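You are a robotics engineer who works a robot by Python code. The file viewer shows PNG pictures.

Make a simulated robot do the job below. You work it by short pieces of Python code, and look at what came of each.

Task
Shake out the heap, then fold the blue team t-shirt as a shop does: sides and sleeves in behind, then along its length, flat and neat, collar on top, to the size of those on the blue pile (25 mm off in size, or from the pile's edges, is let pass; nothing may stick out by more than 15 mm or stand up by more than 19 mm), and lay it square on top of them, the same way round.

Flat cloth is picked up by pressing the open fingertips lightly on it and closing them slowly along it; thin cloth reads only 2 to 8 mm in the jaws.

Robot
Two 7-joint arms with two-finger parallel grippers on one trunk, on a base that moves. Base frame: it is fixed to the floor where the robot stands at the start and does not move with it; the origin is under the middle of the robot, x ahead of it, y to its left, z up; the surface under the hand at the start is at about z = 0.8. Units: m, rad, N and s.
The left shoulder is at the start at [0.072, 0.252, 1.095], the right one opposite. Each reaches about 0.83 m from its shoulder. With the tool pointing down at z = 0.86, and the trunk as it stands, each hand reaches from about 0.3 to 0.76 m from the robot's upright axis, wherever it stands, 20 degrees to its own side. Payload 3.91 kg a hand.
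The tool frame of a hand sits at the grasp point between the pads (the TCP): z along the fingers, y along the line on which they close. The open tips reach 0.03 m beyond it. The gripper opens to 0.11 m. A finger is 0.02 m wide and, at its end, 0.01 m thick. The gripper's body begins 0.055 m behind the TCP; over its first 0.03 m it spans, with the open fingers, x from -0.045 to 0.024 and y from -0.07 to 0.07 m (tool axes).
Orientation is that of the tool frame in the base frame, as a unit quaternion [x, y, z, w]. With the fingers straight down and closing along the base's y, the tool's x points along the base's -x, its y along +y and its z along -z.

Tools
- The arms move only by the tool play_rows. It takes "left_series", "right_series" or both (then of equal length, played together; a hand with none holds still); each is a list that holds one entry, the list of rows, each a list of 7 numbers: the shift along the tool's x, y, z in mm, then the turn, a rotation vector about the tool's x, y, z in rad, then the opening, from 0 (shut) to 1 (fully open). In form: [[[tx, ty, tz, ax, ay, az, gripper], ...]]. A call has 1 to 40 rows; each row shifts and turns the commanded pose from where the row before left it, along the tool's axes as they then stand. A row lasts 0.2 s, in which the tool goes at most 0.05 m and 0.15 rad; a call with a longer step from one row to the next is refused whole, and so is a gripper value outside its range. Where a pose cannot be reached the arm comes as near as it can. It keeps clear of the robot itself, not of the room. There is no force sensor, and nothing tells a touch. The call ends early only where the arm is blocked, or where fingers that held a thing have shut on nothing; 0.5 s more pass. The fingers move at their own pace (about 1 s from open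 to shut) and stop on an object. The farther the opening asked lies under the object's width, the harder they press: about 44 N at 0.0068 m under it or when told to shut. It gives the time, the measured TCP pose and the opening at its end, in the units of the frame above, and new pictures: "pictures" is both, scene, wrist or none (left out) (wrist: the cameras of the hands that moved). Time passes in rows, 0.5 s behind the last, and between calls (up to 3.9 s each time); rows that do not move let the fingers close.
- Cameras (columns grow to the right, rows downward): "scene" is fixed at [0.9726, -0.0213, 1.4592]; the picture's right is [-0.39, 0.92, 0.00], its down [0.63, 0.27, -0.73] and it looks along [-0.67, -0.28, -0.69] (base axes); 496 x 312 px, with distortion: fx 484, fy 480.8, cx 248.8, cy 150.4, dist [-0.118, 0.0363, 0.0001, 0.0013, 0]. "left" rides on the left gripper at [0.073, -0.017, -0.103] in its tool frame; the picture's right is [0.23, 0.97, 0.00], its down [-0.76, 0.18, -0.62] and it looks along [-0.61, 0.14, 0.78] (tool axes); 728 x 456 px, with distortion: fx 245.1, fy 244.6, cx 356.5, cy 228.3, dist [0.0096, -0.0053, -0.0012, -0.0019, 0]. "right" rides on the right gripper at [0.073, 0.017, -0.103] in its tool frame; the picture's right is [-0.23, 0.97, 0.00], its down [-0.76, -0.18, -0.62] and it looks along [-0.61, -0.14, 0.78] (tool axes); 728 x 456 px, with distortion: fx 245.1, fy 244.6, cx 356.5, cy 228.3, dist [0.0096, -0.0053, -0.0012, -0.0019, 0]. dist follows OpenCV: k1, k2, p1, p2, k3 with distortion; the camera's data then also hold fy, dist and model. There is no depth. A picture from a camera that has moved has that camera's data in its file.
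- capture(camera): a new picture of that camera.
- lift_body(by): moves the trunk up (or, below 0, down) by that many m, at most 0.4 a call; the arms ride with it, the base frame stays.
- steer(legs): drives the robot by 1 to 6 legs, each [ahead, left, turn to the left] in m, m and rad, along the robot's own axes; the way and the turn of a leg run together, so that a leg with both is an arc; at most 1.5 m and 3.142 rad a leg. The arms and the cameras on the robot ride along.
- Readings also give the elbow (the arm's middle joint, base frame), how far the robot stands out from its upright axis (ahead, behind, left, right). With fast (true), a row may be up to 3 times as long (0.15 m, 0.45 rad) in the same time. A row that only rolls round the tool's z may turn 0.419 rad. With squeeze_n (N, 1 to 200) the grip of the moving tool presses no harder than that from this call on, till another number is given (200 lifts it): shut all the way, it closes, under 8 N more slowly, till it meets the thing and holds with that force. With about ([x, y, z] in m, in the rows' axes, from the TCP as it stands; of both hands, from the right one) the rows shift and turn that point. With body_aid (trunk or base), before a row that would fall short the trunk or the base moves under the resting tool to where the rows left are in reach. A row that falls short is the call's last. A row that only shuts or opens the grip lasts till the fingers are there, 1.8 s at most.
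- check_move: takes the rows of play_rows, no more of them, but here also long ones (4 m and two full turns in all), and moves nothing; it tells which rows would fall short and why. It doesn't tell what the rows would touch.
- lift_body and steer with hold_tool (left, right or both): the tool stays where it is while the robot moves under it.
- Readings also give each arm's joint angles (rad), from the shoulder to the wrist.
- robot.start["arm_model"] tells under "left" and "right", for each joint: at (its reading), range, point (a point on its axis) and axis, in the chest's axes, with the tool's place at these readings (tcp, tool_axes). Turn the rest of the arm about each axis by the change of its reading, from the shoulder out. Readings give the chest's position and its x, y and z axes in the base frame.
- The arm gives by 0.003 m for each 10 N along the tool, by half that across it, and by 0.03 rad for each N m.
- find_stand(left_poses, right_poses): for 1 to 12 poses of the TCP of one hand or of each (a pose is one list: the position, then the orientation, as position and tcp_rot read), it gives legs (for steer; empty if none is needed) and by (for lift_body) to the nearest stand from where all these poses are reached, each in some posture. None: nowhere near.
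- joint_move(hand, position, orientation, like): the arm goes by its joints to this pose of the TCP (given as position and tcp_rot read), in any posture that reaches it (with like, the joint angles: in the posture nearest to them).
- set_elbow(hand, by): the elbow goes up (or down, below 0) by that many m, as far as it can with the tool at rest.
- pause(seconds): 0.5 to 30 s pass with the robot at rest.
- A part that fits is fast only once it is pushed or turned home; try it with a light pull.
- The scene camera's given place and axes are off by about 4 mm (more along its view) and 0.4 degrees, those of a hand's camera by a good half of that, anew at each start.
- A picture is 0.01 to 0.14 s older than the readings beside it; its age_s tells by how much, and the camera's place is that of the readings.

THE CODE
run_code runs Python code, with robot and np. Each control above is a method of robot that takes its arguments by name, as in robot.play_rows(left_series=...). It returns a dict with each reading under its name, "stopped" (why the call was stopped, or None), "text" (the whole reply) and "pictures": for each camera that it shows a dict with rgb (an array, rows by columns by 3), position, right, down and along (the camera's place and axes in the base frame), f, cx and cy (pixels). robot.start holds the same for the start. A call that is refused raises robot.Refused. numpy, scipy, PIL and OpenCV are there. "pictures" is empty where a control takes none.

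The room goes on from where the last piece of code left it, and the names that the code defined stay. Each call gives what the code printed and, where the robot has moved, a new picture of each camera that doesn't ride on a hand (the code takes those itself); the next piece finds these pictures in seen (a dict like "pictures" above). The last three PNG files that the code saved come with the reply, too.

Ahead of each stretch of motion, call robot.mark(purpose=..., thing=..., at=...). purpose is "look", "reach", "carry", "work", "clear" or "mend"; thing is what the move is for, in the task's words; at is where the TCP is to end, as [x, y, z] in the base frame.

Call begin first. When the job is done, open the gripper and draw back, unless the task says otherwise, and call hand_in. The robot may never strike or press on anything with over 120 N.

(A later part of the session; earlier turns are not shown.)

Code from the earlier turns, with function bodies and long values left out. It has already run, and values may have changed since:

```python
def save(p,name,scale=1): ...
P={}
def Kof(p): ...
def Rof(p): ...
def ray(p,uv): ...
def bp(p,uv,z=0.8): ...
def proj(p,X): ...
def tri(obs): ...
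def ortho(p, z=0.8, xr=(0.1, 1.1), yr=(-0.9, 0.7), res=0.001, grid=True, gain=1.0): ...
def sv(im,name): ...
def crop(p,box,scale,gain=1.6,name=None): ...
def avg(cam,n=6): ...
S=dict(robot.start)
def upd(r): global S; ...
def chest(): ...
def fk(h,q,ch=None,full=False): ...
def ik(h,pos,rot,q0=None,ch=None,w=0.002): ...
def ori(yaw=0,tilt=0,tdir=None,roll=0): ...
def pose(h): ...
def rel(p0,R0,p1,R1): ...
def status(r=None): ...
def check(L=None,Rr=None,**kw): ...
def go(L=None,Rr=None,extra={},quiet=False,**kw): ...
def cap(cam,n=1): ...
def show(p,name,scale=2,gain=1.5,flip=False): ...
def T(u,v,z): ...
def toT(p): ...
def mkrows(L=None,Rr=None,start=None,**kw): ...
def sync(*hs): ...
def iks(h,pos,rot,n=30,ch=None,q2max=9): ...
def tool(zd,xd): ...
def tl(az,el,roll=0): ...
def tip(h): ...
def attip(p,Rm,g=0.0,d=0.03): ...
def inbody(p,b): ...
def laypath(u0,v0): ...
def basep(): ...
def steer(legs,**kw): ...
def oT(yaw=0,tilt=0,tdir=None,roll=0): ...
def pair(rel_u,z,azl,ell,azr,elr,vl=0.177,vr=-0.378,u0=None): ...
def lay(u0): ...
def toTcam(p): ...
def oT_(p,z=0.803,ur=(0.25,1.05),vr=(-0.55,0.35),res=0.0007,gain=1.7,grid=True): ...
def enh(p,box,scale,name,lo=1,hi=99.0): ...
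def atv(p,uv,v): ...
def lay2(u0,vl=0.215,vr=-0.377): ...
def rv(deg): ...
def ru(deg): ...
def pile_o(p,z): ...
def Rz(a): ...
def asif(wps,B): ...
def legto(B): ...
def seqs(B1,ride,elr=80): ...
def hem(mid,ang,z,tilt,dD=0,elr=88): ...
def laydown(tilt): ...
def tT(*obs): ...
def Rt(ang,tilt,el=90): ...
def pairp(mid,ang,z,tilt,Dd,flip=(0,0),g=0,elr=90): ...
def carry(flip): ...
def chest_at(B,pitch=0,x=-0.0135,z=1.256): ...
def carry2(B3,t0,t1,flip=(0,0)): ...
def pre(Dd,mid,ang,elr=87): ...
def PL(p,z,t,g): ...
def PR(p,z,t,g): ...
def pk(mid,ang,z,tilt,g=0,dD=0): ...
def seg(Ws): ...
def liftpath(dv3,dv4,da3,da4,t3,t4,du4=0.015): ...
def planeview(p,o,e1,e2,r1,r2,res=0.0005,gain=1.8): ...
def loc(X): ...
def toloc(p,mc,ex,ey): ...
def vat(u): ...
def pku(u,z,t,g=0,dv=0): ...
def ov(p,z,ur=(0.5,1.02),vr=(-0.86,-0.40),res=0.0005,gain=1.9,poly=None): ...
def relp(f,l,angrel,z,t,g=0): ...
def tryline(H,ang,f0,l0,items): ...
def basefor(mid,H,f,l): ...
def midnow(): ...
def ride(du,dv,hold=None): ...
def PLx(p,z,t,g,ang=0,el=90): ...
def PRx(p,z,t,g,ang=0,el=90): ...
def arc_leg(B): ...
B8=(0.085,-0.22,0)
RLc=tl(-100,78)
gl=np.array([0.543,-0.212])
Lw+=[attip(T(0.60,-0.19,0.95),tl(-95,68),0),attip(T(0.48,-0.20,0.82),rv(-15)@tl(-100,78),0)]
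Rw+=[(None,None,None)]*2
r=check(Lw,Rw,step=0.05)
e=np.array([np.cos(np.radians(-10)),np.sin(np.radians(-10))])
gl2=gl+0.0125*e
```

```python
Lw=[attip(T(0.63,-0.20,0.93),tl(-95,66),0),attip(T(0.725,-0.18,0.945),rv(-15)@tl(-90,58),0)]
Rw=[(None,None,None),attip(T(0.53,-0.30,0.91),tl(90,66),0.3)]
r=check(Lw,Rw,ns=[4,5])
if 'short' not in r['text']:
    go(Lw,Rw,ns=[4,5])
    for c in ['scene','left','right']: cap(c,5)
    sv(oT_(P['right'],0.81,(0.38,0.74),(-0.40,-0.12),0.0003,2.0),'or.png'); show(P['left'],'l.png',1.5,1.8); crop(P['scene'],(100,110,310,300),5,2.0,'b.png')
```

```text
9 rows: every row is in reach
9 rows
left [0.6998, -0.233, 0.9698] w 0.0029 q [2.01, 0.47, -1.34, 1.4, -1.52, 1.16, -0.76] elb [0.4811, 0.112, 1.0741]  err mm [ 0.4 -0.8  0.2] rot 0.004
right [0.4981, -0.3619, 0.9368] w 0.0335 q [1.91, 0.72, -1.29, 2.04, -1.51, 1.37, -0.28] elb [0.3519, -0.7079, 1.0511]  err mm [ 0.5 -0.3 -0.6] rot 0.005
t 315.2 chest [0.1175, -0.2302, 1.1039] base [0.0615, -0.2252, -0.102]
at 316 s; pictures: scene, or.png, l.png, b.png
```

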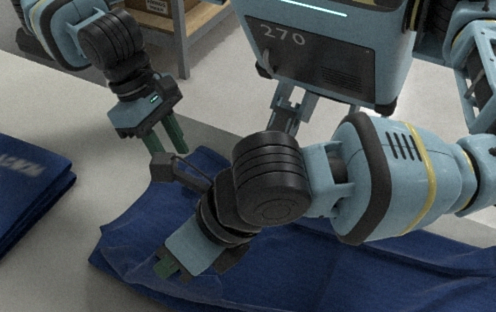

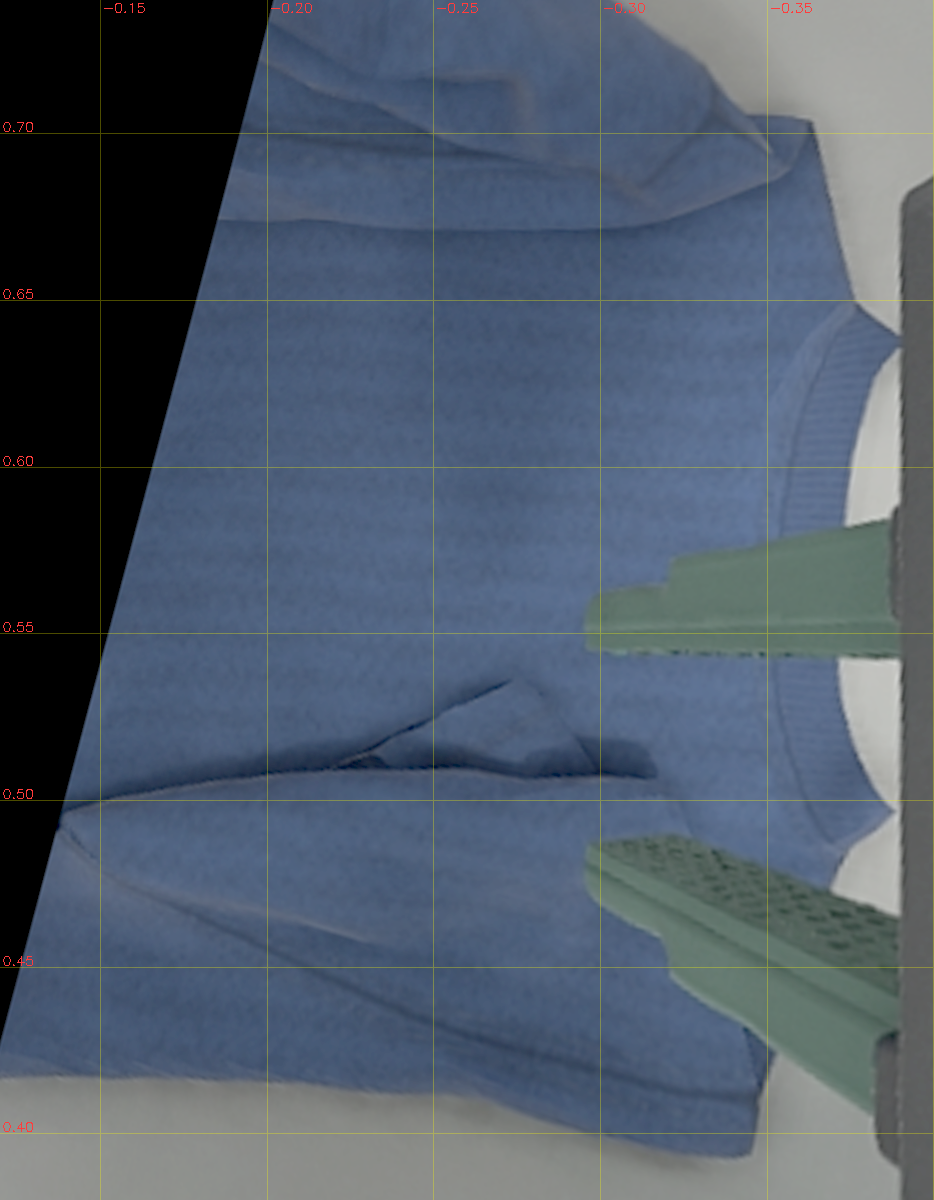

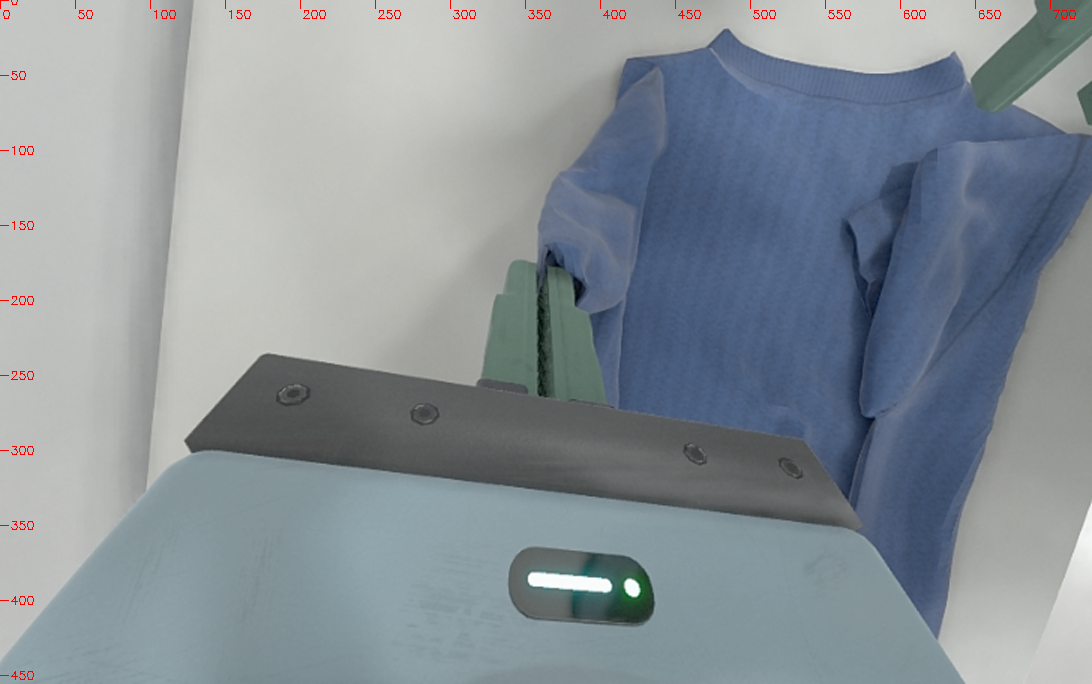

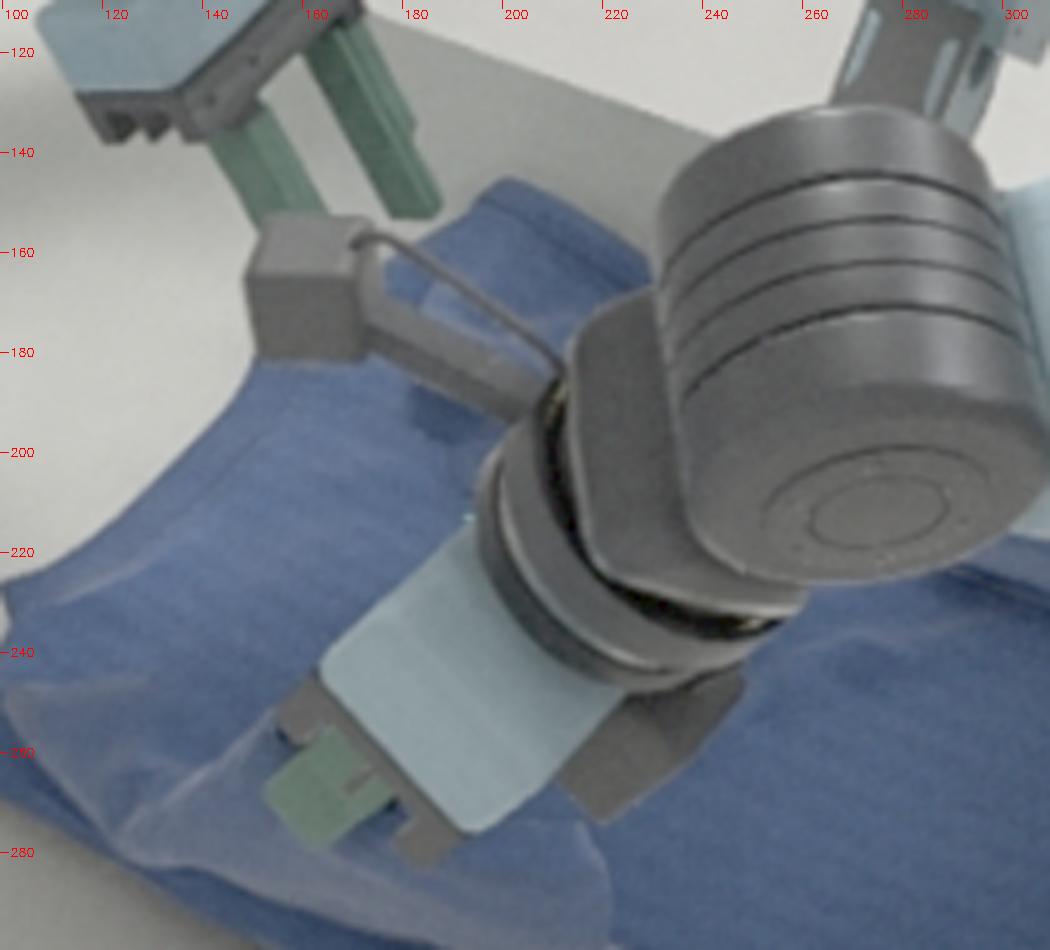

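```python
RRc=rv(2)@tl(80,79); gr=np.array([0.526,-0.272]); e=np.array([np.cos(np.radians(-10)),np.sin(np.radians(-10))])
Rw=[attip(T(*(gr+0.014*e),0.845),RRc,0.28),attip(T(*(gr+0.013*e),0.817),RRc,0.28),attip(T(*gr,0.8125),RRc,0.28),attip(T(*gr,0.8085),RRc,0.28)]
r=check(None,Rw,ns=[3,2,2,1])
if 'short' not in r['text']:
    robot.mark(purpose='mend',thing='blue t-shirt: take the near cuff',at=Rw[-1][0].tolist())
    go(None,Rw,ns=[3,2,2,1])
    cap('right',5); crop(P['right'],(240,60,480,240),4.5,2.0,'a.png'); print(toT(tip('right')))
```

```text
8 rows: every row is in reach
8 rows
left [0.6995, -0.2329, 0.9701] w 0.0029 q [2.01, 0.47, -1.34, 1.4, -1.52, 1.16, -0.76] elb [0.4811, 0.112, 1.0741]  err mm [ 0.1 -0.7  0.5] rot 0.004
right [0.4977, -0.3272, 0.8382] w 0.0304 q [1.86, 0.52, -1.51, 1.95, -1.75, 1.41, 0.01] elb [0.3881, -0.652, 1.0251]  err mm [ 0.7 -0.4  0.2] rot 0.003
t 317.9 chest [0.1174, -0.2301, 1.1043] base [0.0615, -0.2252, -0.102]
[ 0.52674146 -0.27240606  0.80872381]
at 318 s; pictures: scene, a.png
```

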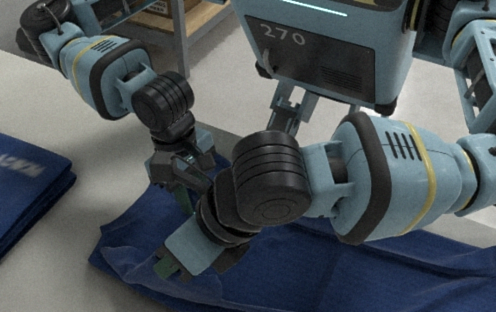

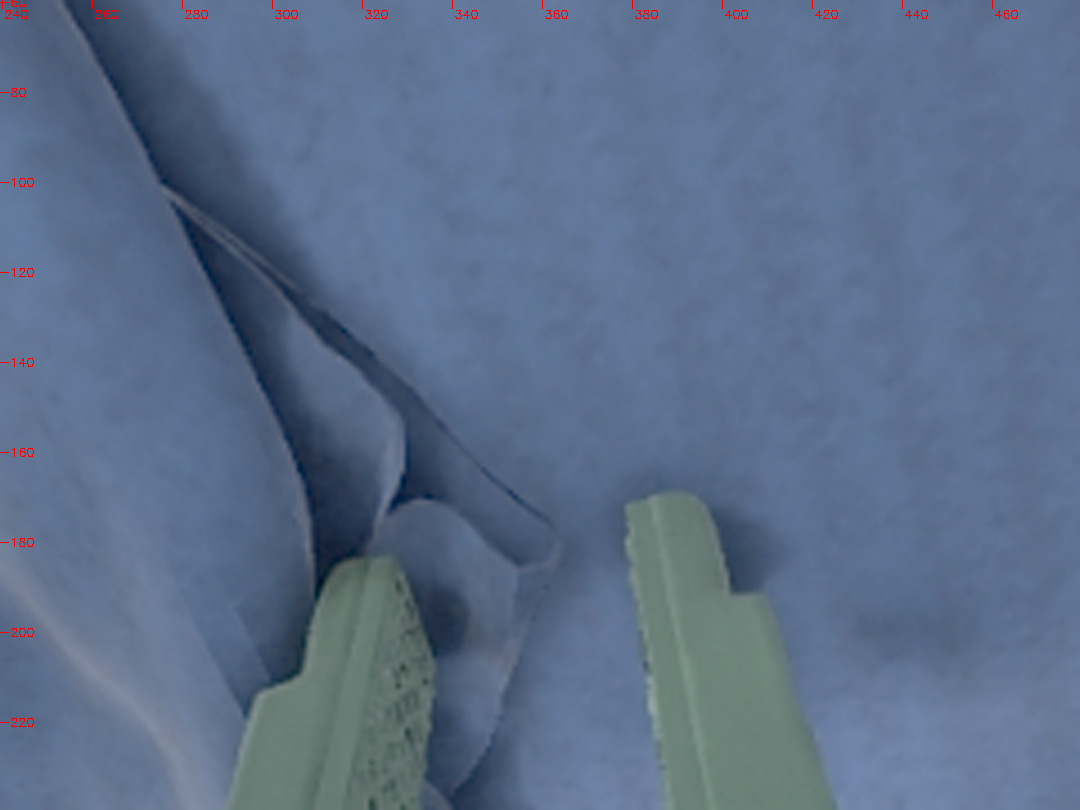

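```python
gr2=gr-0.013*e
robot.mark(purpose='mend',thing='blue t-shirt: pinch the near cuff and draw the sleeve out',at=attip(T(0.53,-0.27,0.87),tl(85,74))[0].tolist())
go(None,[attip(T(*gr2,0.8075),RRc,0),(None,None,0)],ns=[6,1])
if S['right_grip_width']>0.001:
    go(None,[attip(T(0.535,-0.272,0.865),tl(85,74),0)],ns=[3])
for c in ['scene','left','right']: cap(c,4)
show(P['left'],'l.png',1.5,1.8); show(P['right'],'r.png',1.5,1.8)
```

```text
7 rows
left [0.6993, -0.233, 0.9701] w 0.0029 q [2.01, 0.47, -1.34, 1.4, -1.52, 1.16, -0.76] elb [0.4811, 0.112, 1.0741]  err mm [-0.1 -0.8  0.5] rot 0.004
right [0.4846, -0.3236, 0.8374] w 0.002 q [1.85, 0.52, -1.51, 1.99, -1.76, 1.41, 0.05] elb [0.387, -0.652, 1.0231]  err mm [ 0.1 -0.3  0.4] rot 0.003
t 319.7 chest [0.1173, -0.2301, 1.1043] base [0.0615, -0.2252, -0.102]
3 rows
left [0.6994, -0.2329, 0.9701] w 0.0029 q [2.01, 0.47, -1.34, 1.4, -1.52, 1.16, -0.76] elb [0.4811, 0.112, 1.0741]  err mm [ 0.  -0.7  0.5] rot 0.004
right [0.5057, -0.3305, 0.8944] w 0.002 q [1.92, 0.57, -1.41, 1.98, -1.66, 1.41, -0.09] elb [0.3831, -0.667, 1.045]  err mm [ 0.7 -0.3  0.6] rot 0.007
t 320.7 chest [0.1173, -0.2301, 1.1043] base [0.0614, -0.2252, -0.102]
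at 321 s; pictures: scene, l.png, r.png
```

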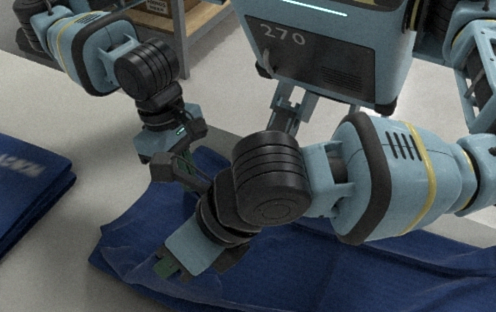

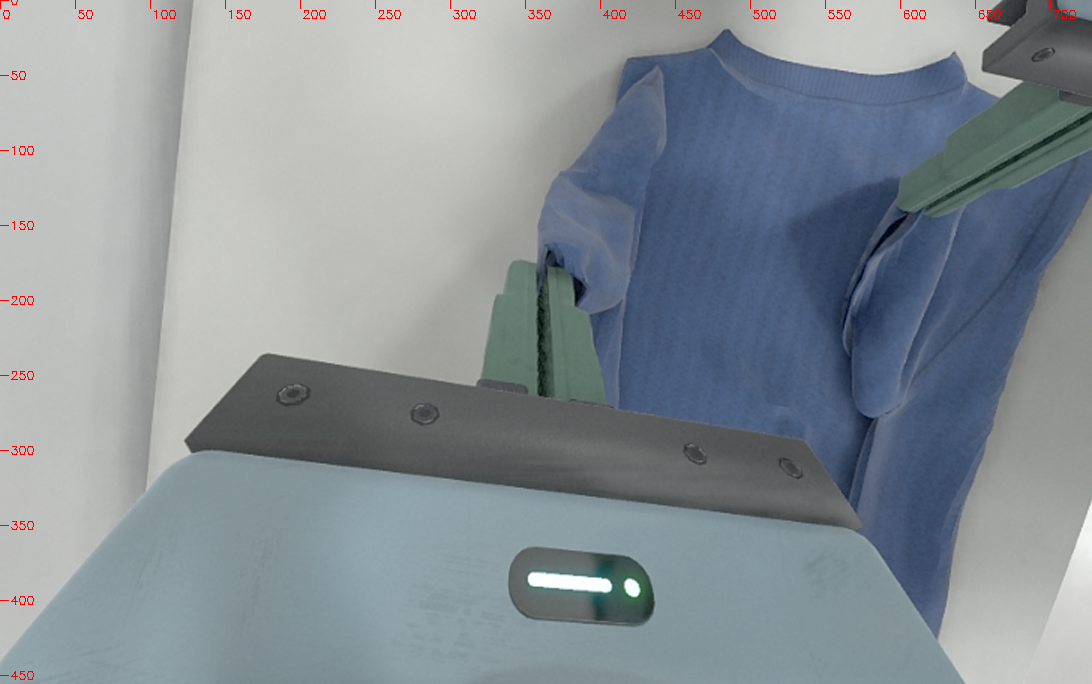

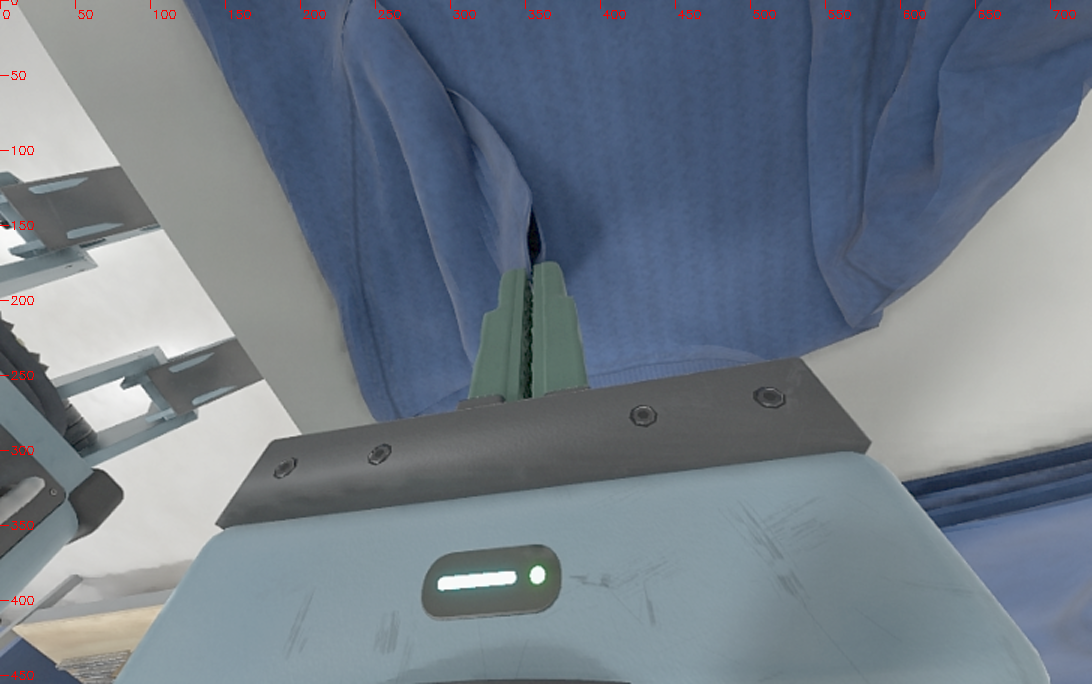

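```python
Rw=[attip(T(0.545,-0.27,0.925),tl(88,66),0),attip(T(0.572,-0.265,0.925),tl(90,64),0),attip(T(0.604,-0.26,0.875),tl(90,64),0),attip(T(0.618,-0.258,0.828),tl(90,66),0)]
r=check(None,Rw,ns=[3,2,3,3])
if 'short' not in r['text']:
    robot.mark(purpose='mend',thing='blue t-shirt: lay the near sleeve flat across the back',at=Rw[-1][0].tolist())
    go(None,Rw,ns=[3,2,3,3])
    for c in ['scene','left','right']: cap(c,4)
    sv(oT_(P['left'],0.81,(0.36,0.76),(-0.42,-0.05),0.0004,2.0),'ol.png'); show(P['right'],'r.png',1.5,1.8); show(P['scene'],'s.png',2.4,1.8)
```

```text
11 rows: every row is in reach
11 rows
left [0.6993, -0.2331, 0.9702] w 0.0029 q [2.01, 0.47, -1.34, 1.4, -1.52, 1.16, -0.76] elb [0.481, 0.1119, 1.0749]  err mm [-0.1 -0.9  0.6] rot 0.004
right [0.5891, -0.3287, 0.856] w 0.002 q [1.81, 0.5, -1.37, 1.63, -1.62, 1.27, -0.5] elb [0.3879, -0.6461, 1.015]  err mm [-0.2 -0.5  0.6] rot 0.005
t 323.4 chest [0.1173, -0.2301, 1.1046] base [0.0615, -0.2252, -0.102]
at 323 s; pictures: scene, ol.png, r.png, s.png
```

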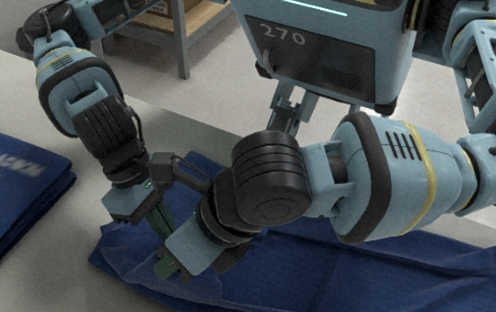

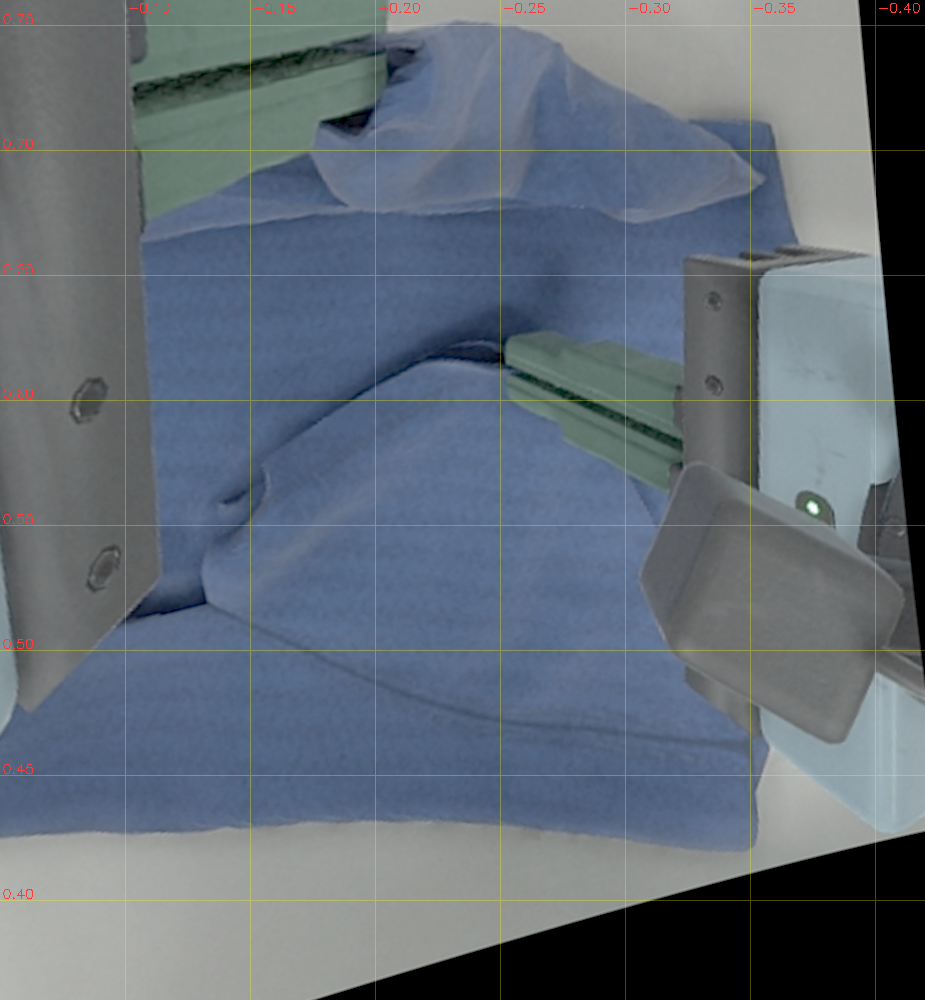

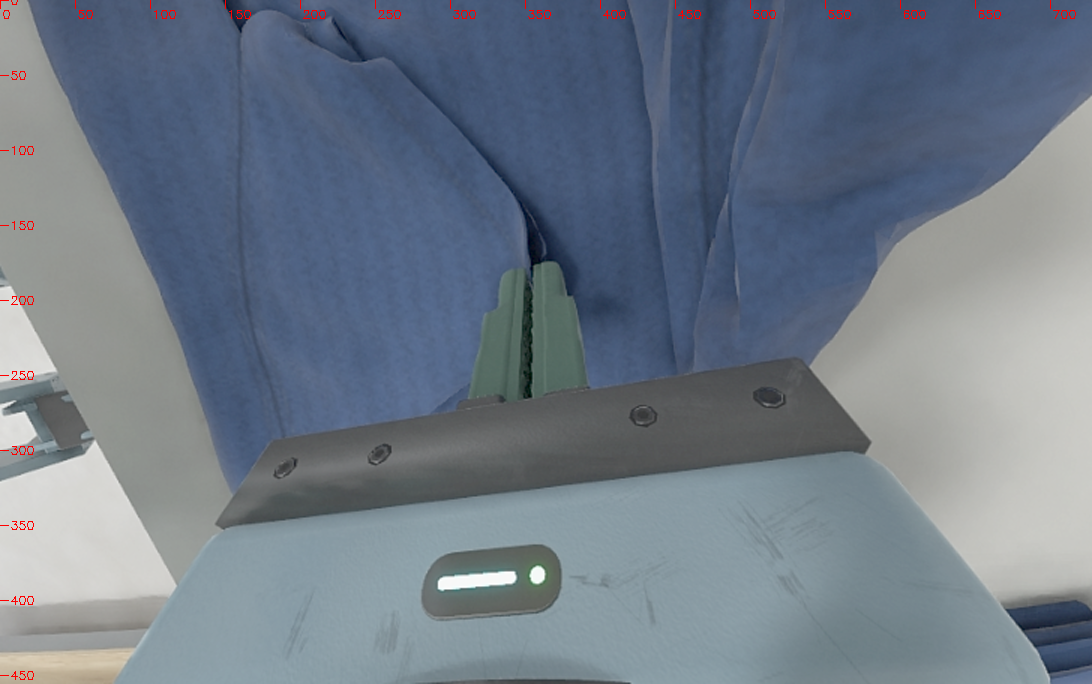

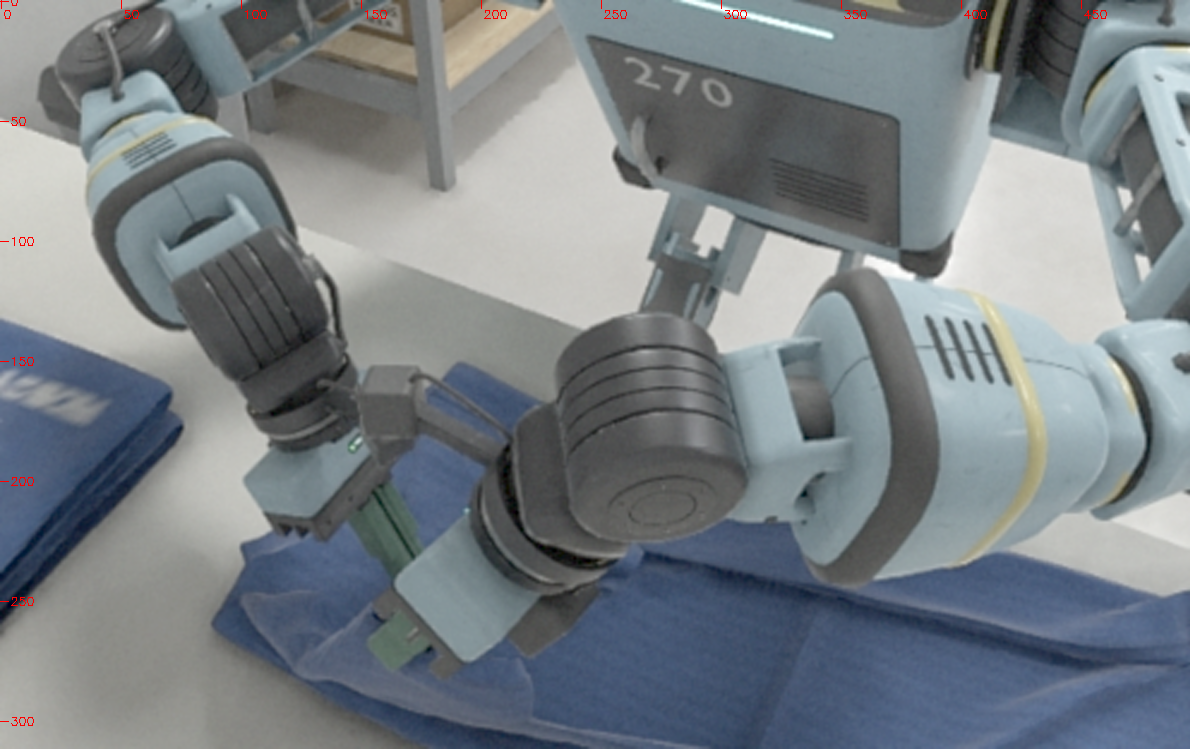

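```python
Rw=[attip(T(0.615,-0.262,0.905),tl(90,62),0),attip(T(0.640,-0.259,0.868),tl(90,62),0),attip(T(0.653,-0.257,0.824),tl(90,66),0)]
r=check(None,Rw,ns=[3,3,3])
if 'short' not in r['text']:
    go(None,Rw,ns=[3,3,3])
    for c in ['scene','left','right']: cap(c,4)
    sv(oT_(P['left'],0.81,(0.36,0.76),(-0.42,-0.05),0.0004,2.0),'ol.png'); sv(oT_(P['right'],0.81,(0.36,0.76),(-0.42,-0.05),0.0004,2.0),'or.png')
```

```text
9 rows: every row is in reach
9 rows
left [0.6993, -0.2331, 0.9703] w 0.0029 q [2.01, 0.47, -1.34, 1.4, -1.52, 1.16, -0.76] elb [0.4799, 0.112, 1.075]  err mm [-0.1 -0.9  0.7] rot 0.002
right [0.6242, -0.3307, 0.8517] w 0.002 q [1.82, 0.44, -1.37, 1.45, -1.59, 1.27, -0.62] elb [0.399, -0.627, 1.0169]  err mm [ 0.  -0.1  0.3] rot 0.003
t 325.7 chest [0.1169, -0.2301, 1.1054] base [0.0615, -0.2252, -0.102]
at 326 s; pictures: scene, ol.png, or.png
```

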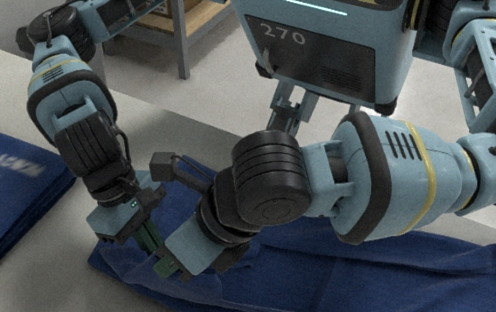

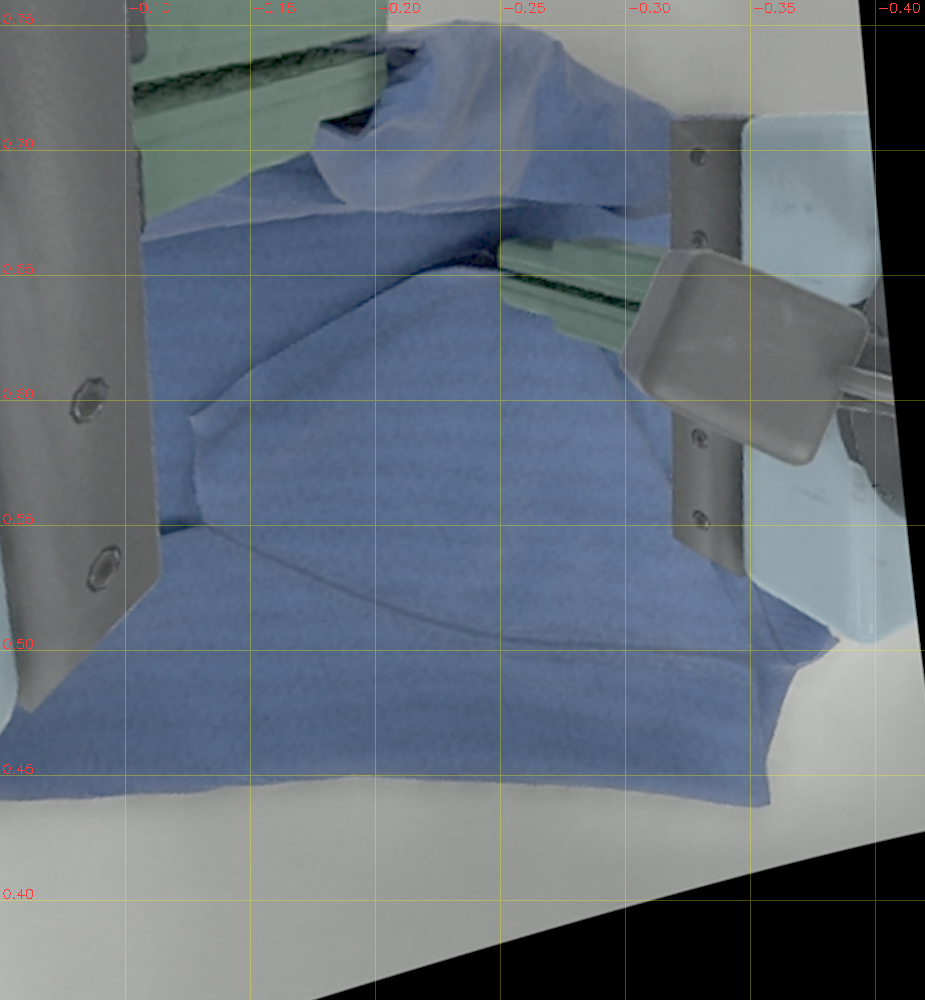

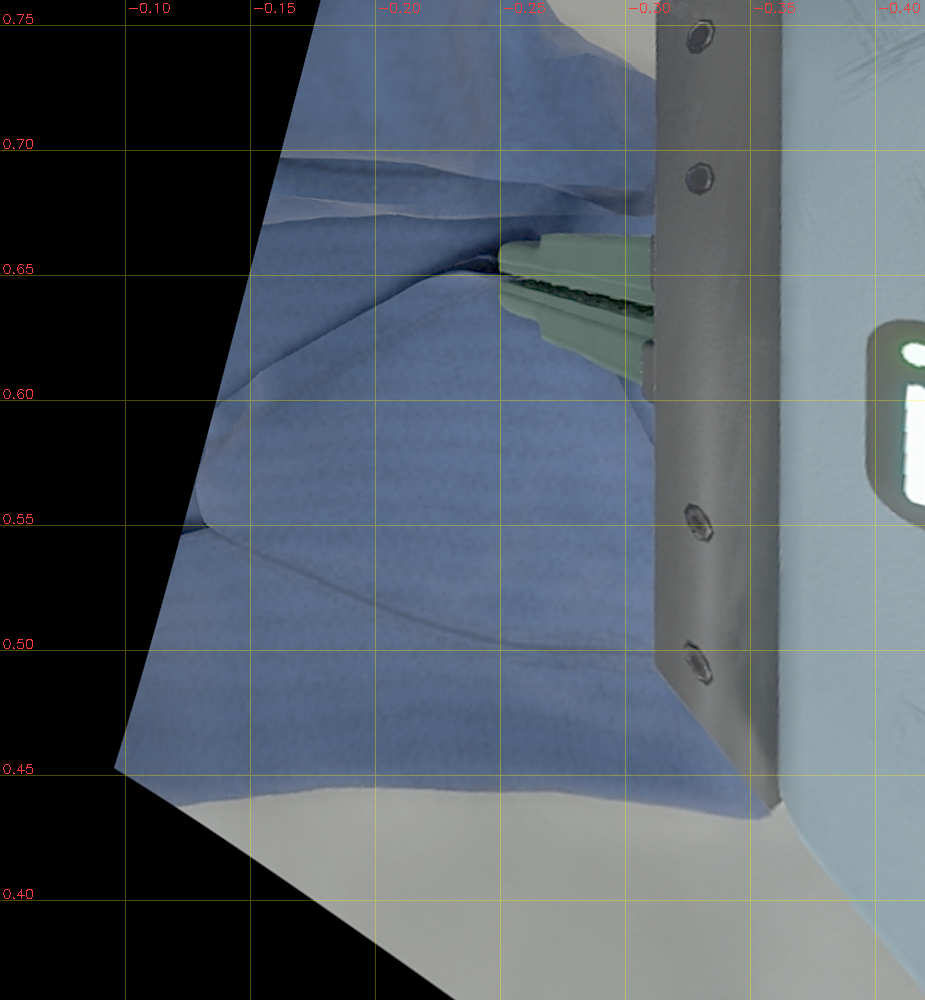

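```python
Rw=[attip(T(0.654,-0.257,0.816),tl(90,66),0),attip(T(0.657,-0.256,0.816),tl(90,66),0.13),attip(T(0.672,-0.252,0.816),rv(-6)@tl(90,66),0.13),attip(T(0.655,-0.30,0.89),tl(90,62),0.2),attip(T(0.54,-0.37,0.96),tl(90,58),0.25)]
r=check(None,Rw,ns=[1,2,2,3,4])
Lw=[attip(T(0.65,-0.195,0.962),rv(-10)@tl(-100,62),0),attip(T(0.585,-0.20,0.928),rv(-8)@tl(-110,66),0),attip(T(0.548,-0.202,0.878),rv(-8)@tl(-118,70),0),attip(T(0.531,-0.202,0.832),rv(-8)@tl(-120,72),0)]
r2=check([(None,None,None)]*5+Lw,Rw+[(None,None,None)]*4,ns=[1,2,2,3,4,3,3,3,3])
if 'short' not in r2['text']:
    robot.mark(purpose='clear',thing='blue t-shirt: near cuff',at=Rw[-1][0].tolist())
    go(None,Rw,ns=[1,2,2,3,4],quiet=True)
    robot.mark(purpose='mend',thing='blue t-shirt: lay the far sleeve flat across the back',at=Lw[-1][0].tolist())
    go(Lw,None,ns=[3,3,3,3])
    for c in ['scene','left','right']: cap(c,4)
    sv(oT_(P['left'],0.81,(0.36,0.76),(-0.42,-0.05),0.0004,2.0),'ol.png'); sv(oT_(P['right'],0.81,(0.36,0.76),(-0.42,-0.05),0.0004,2.0),'or.png'); show(P['scene'],'s.png',2.4,1.8)
```

```text
12 rows: every row is in reach
24 rows: every row is in reach
12 rows
left [0.5103, -0.2442, 0.8613] w 0.0029 q [1.94, 0.48, -1.54, 1.91, -1.66, 1.31, -0.68] elb [0.4779, 0.1119, 1.047]  err mm [-0.3 -0.2  0.4] rot 0.005
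right [0.5007, -0.4355, 0.9855] w 0.0281 q [1.9, 0.95, -1.15, 2.03, -1.3, 1.36, -0.51] elb [0.295, -0.7582, 1.062]  err mm [0.2 0.4 0.1] rot 0.005
t 331.6 chest [0.1172, -0.2299, 1.104] base [0.0615, -0.2252, -0.102]
at 332 s; pictures: scene, ol.png, or.png, s.png
```

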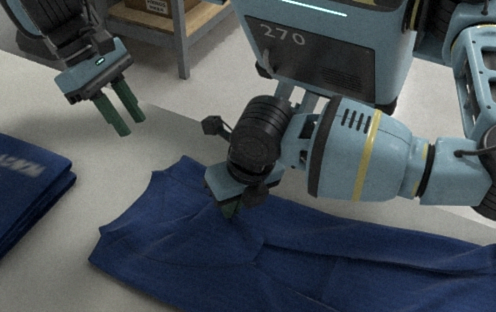

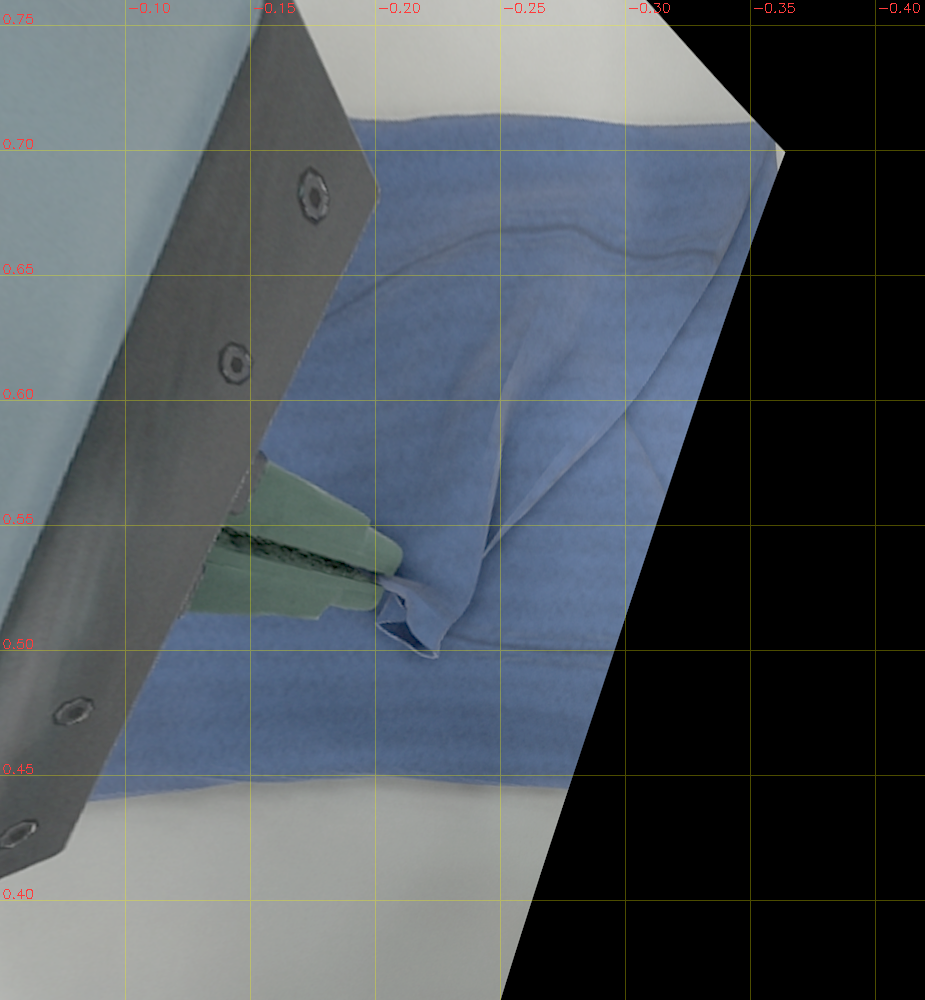

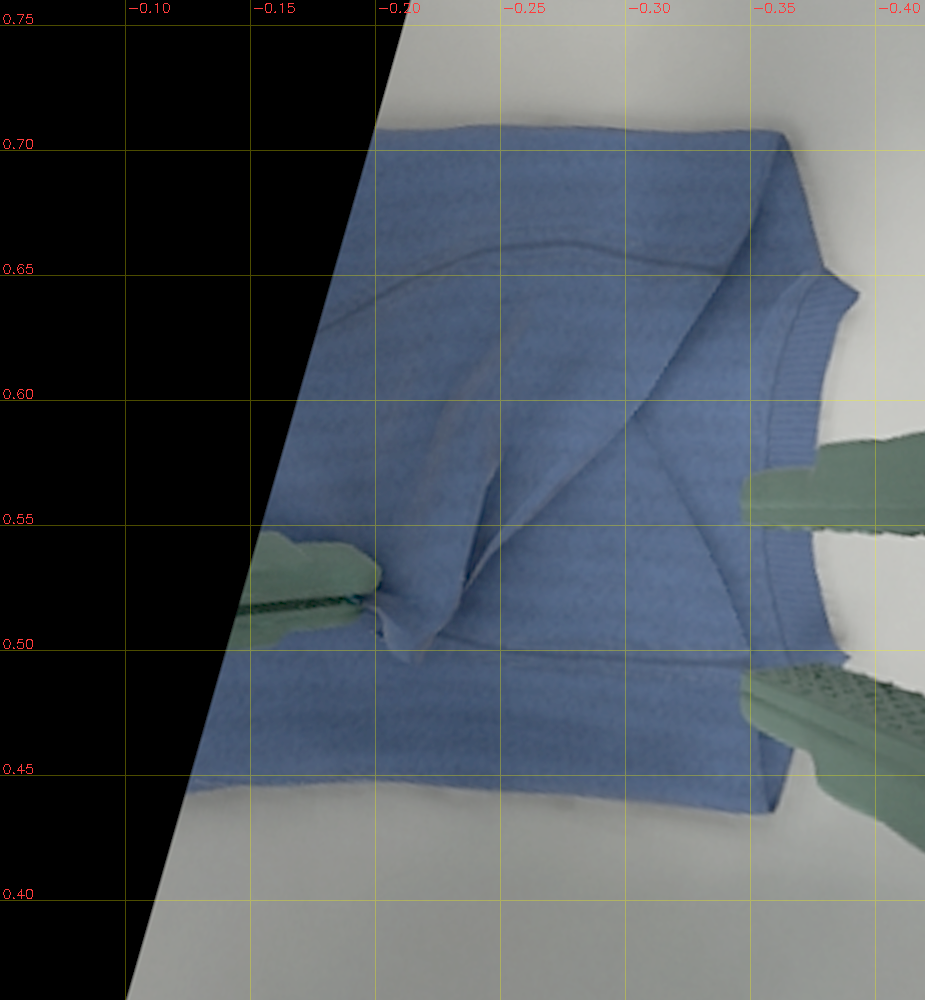

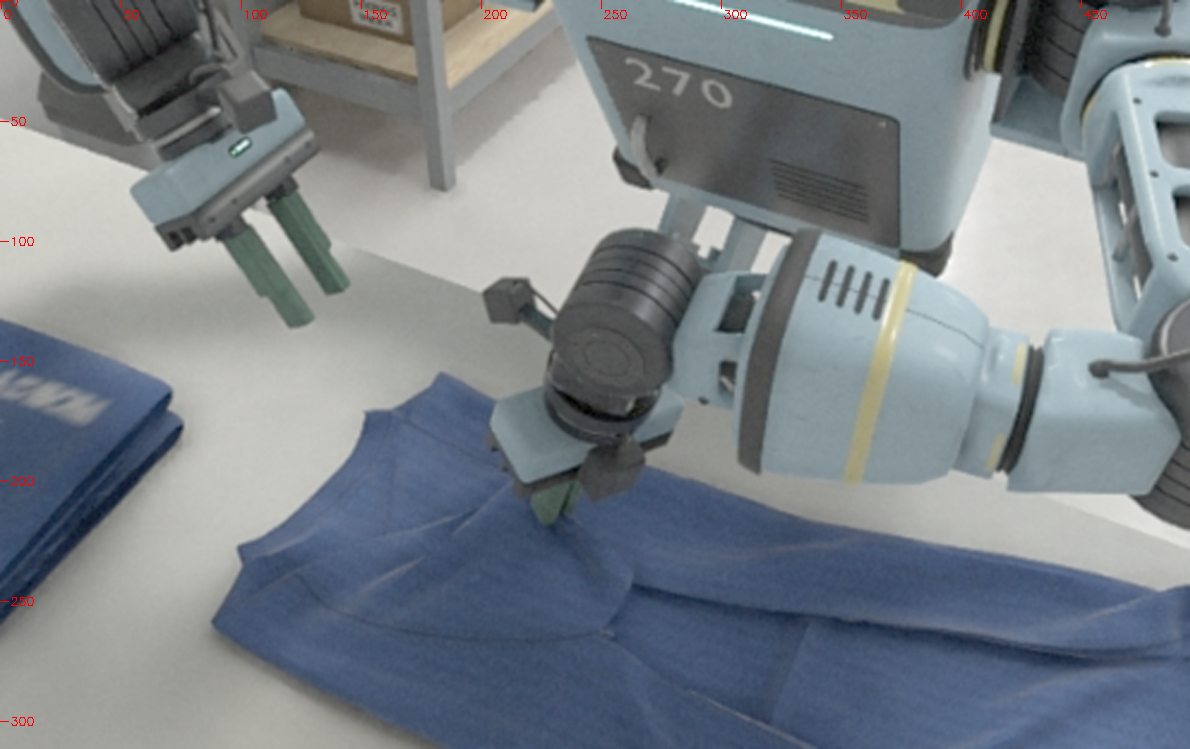

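```python
Rl=rv(-8)@tl(-118,72)
Lw=[attip(T(0.519,-0.218,0.826),Rl,0),attip(T(0.518,-0.219,0.819),Rl,0),attip(T(0.515,-0.218,0.819),Rl,0.14),attip(T(0.488,-0.213,0.817),tl(-115,72),0.14),attip(T(0.49,-0.16,0.90),tl(-100,66),0.25),attip(T(0.50,-0.10,0.95),tl(-90,62),0.27)]
r=check(Lw,None,ns=[2,1,2,3,3,2])
if 'short' not in r['text']:
    go(Lw[:2],None,ns=[2,1],quiet=True)
    robot.mark(purpose='clear',thing='blue t-shirt: far cuff',at=Lw[-1][0].tolist())
    go(Lw[2:],None,ns=[2,3,3,2])
    for c in ['scene','left','right']: cap(c,4)
    sv(oT_(P['left'],0.81,(0.33,0.76),(-0.3,0.3),0.0005,2.0),'ol.png'); sv(oT_(P['right'],0.81,(0.36,0.76),(-0.42,-0.05),0.0004,2.0),'or.png'); show(P['scene'],'s.png',2.4,1.8)
```

```text
13 rows: every row is in reach
10 rows
left [0.4893, -0.134, 0.9773] w 0.0281 q [2.0, 0.92, -1.29, 2.19, -1.36, 1.3, -0.3] elb [0.4071, 0.2431, 1.082]  err mm [-0.2 -0.6  0.8] rot 0.004
right [0.5006, -0.4357, 0.9854] w 0.0281 q [1.89, 0.95, -1.15, 2.03, -1.3, 1.36, -0.52] elb [0.2941, -0.7581, 1.0631]  err mm [ 0.1  0.2 -0. ] rot 0.005
t 335.4 chest [0.1169, -0.23, 1.1053] base [0.0614, -0.2252, -0.102]
at 335 s; pictures: scene, ol.png, or.png, s.png
```

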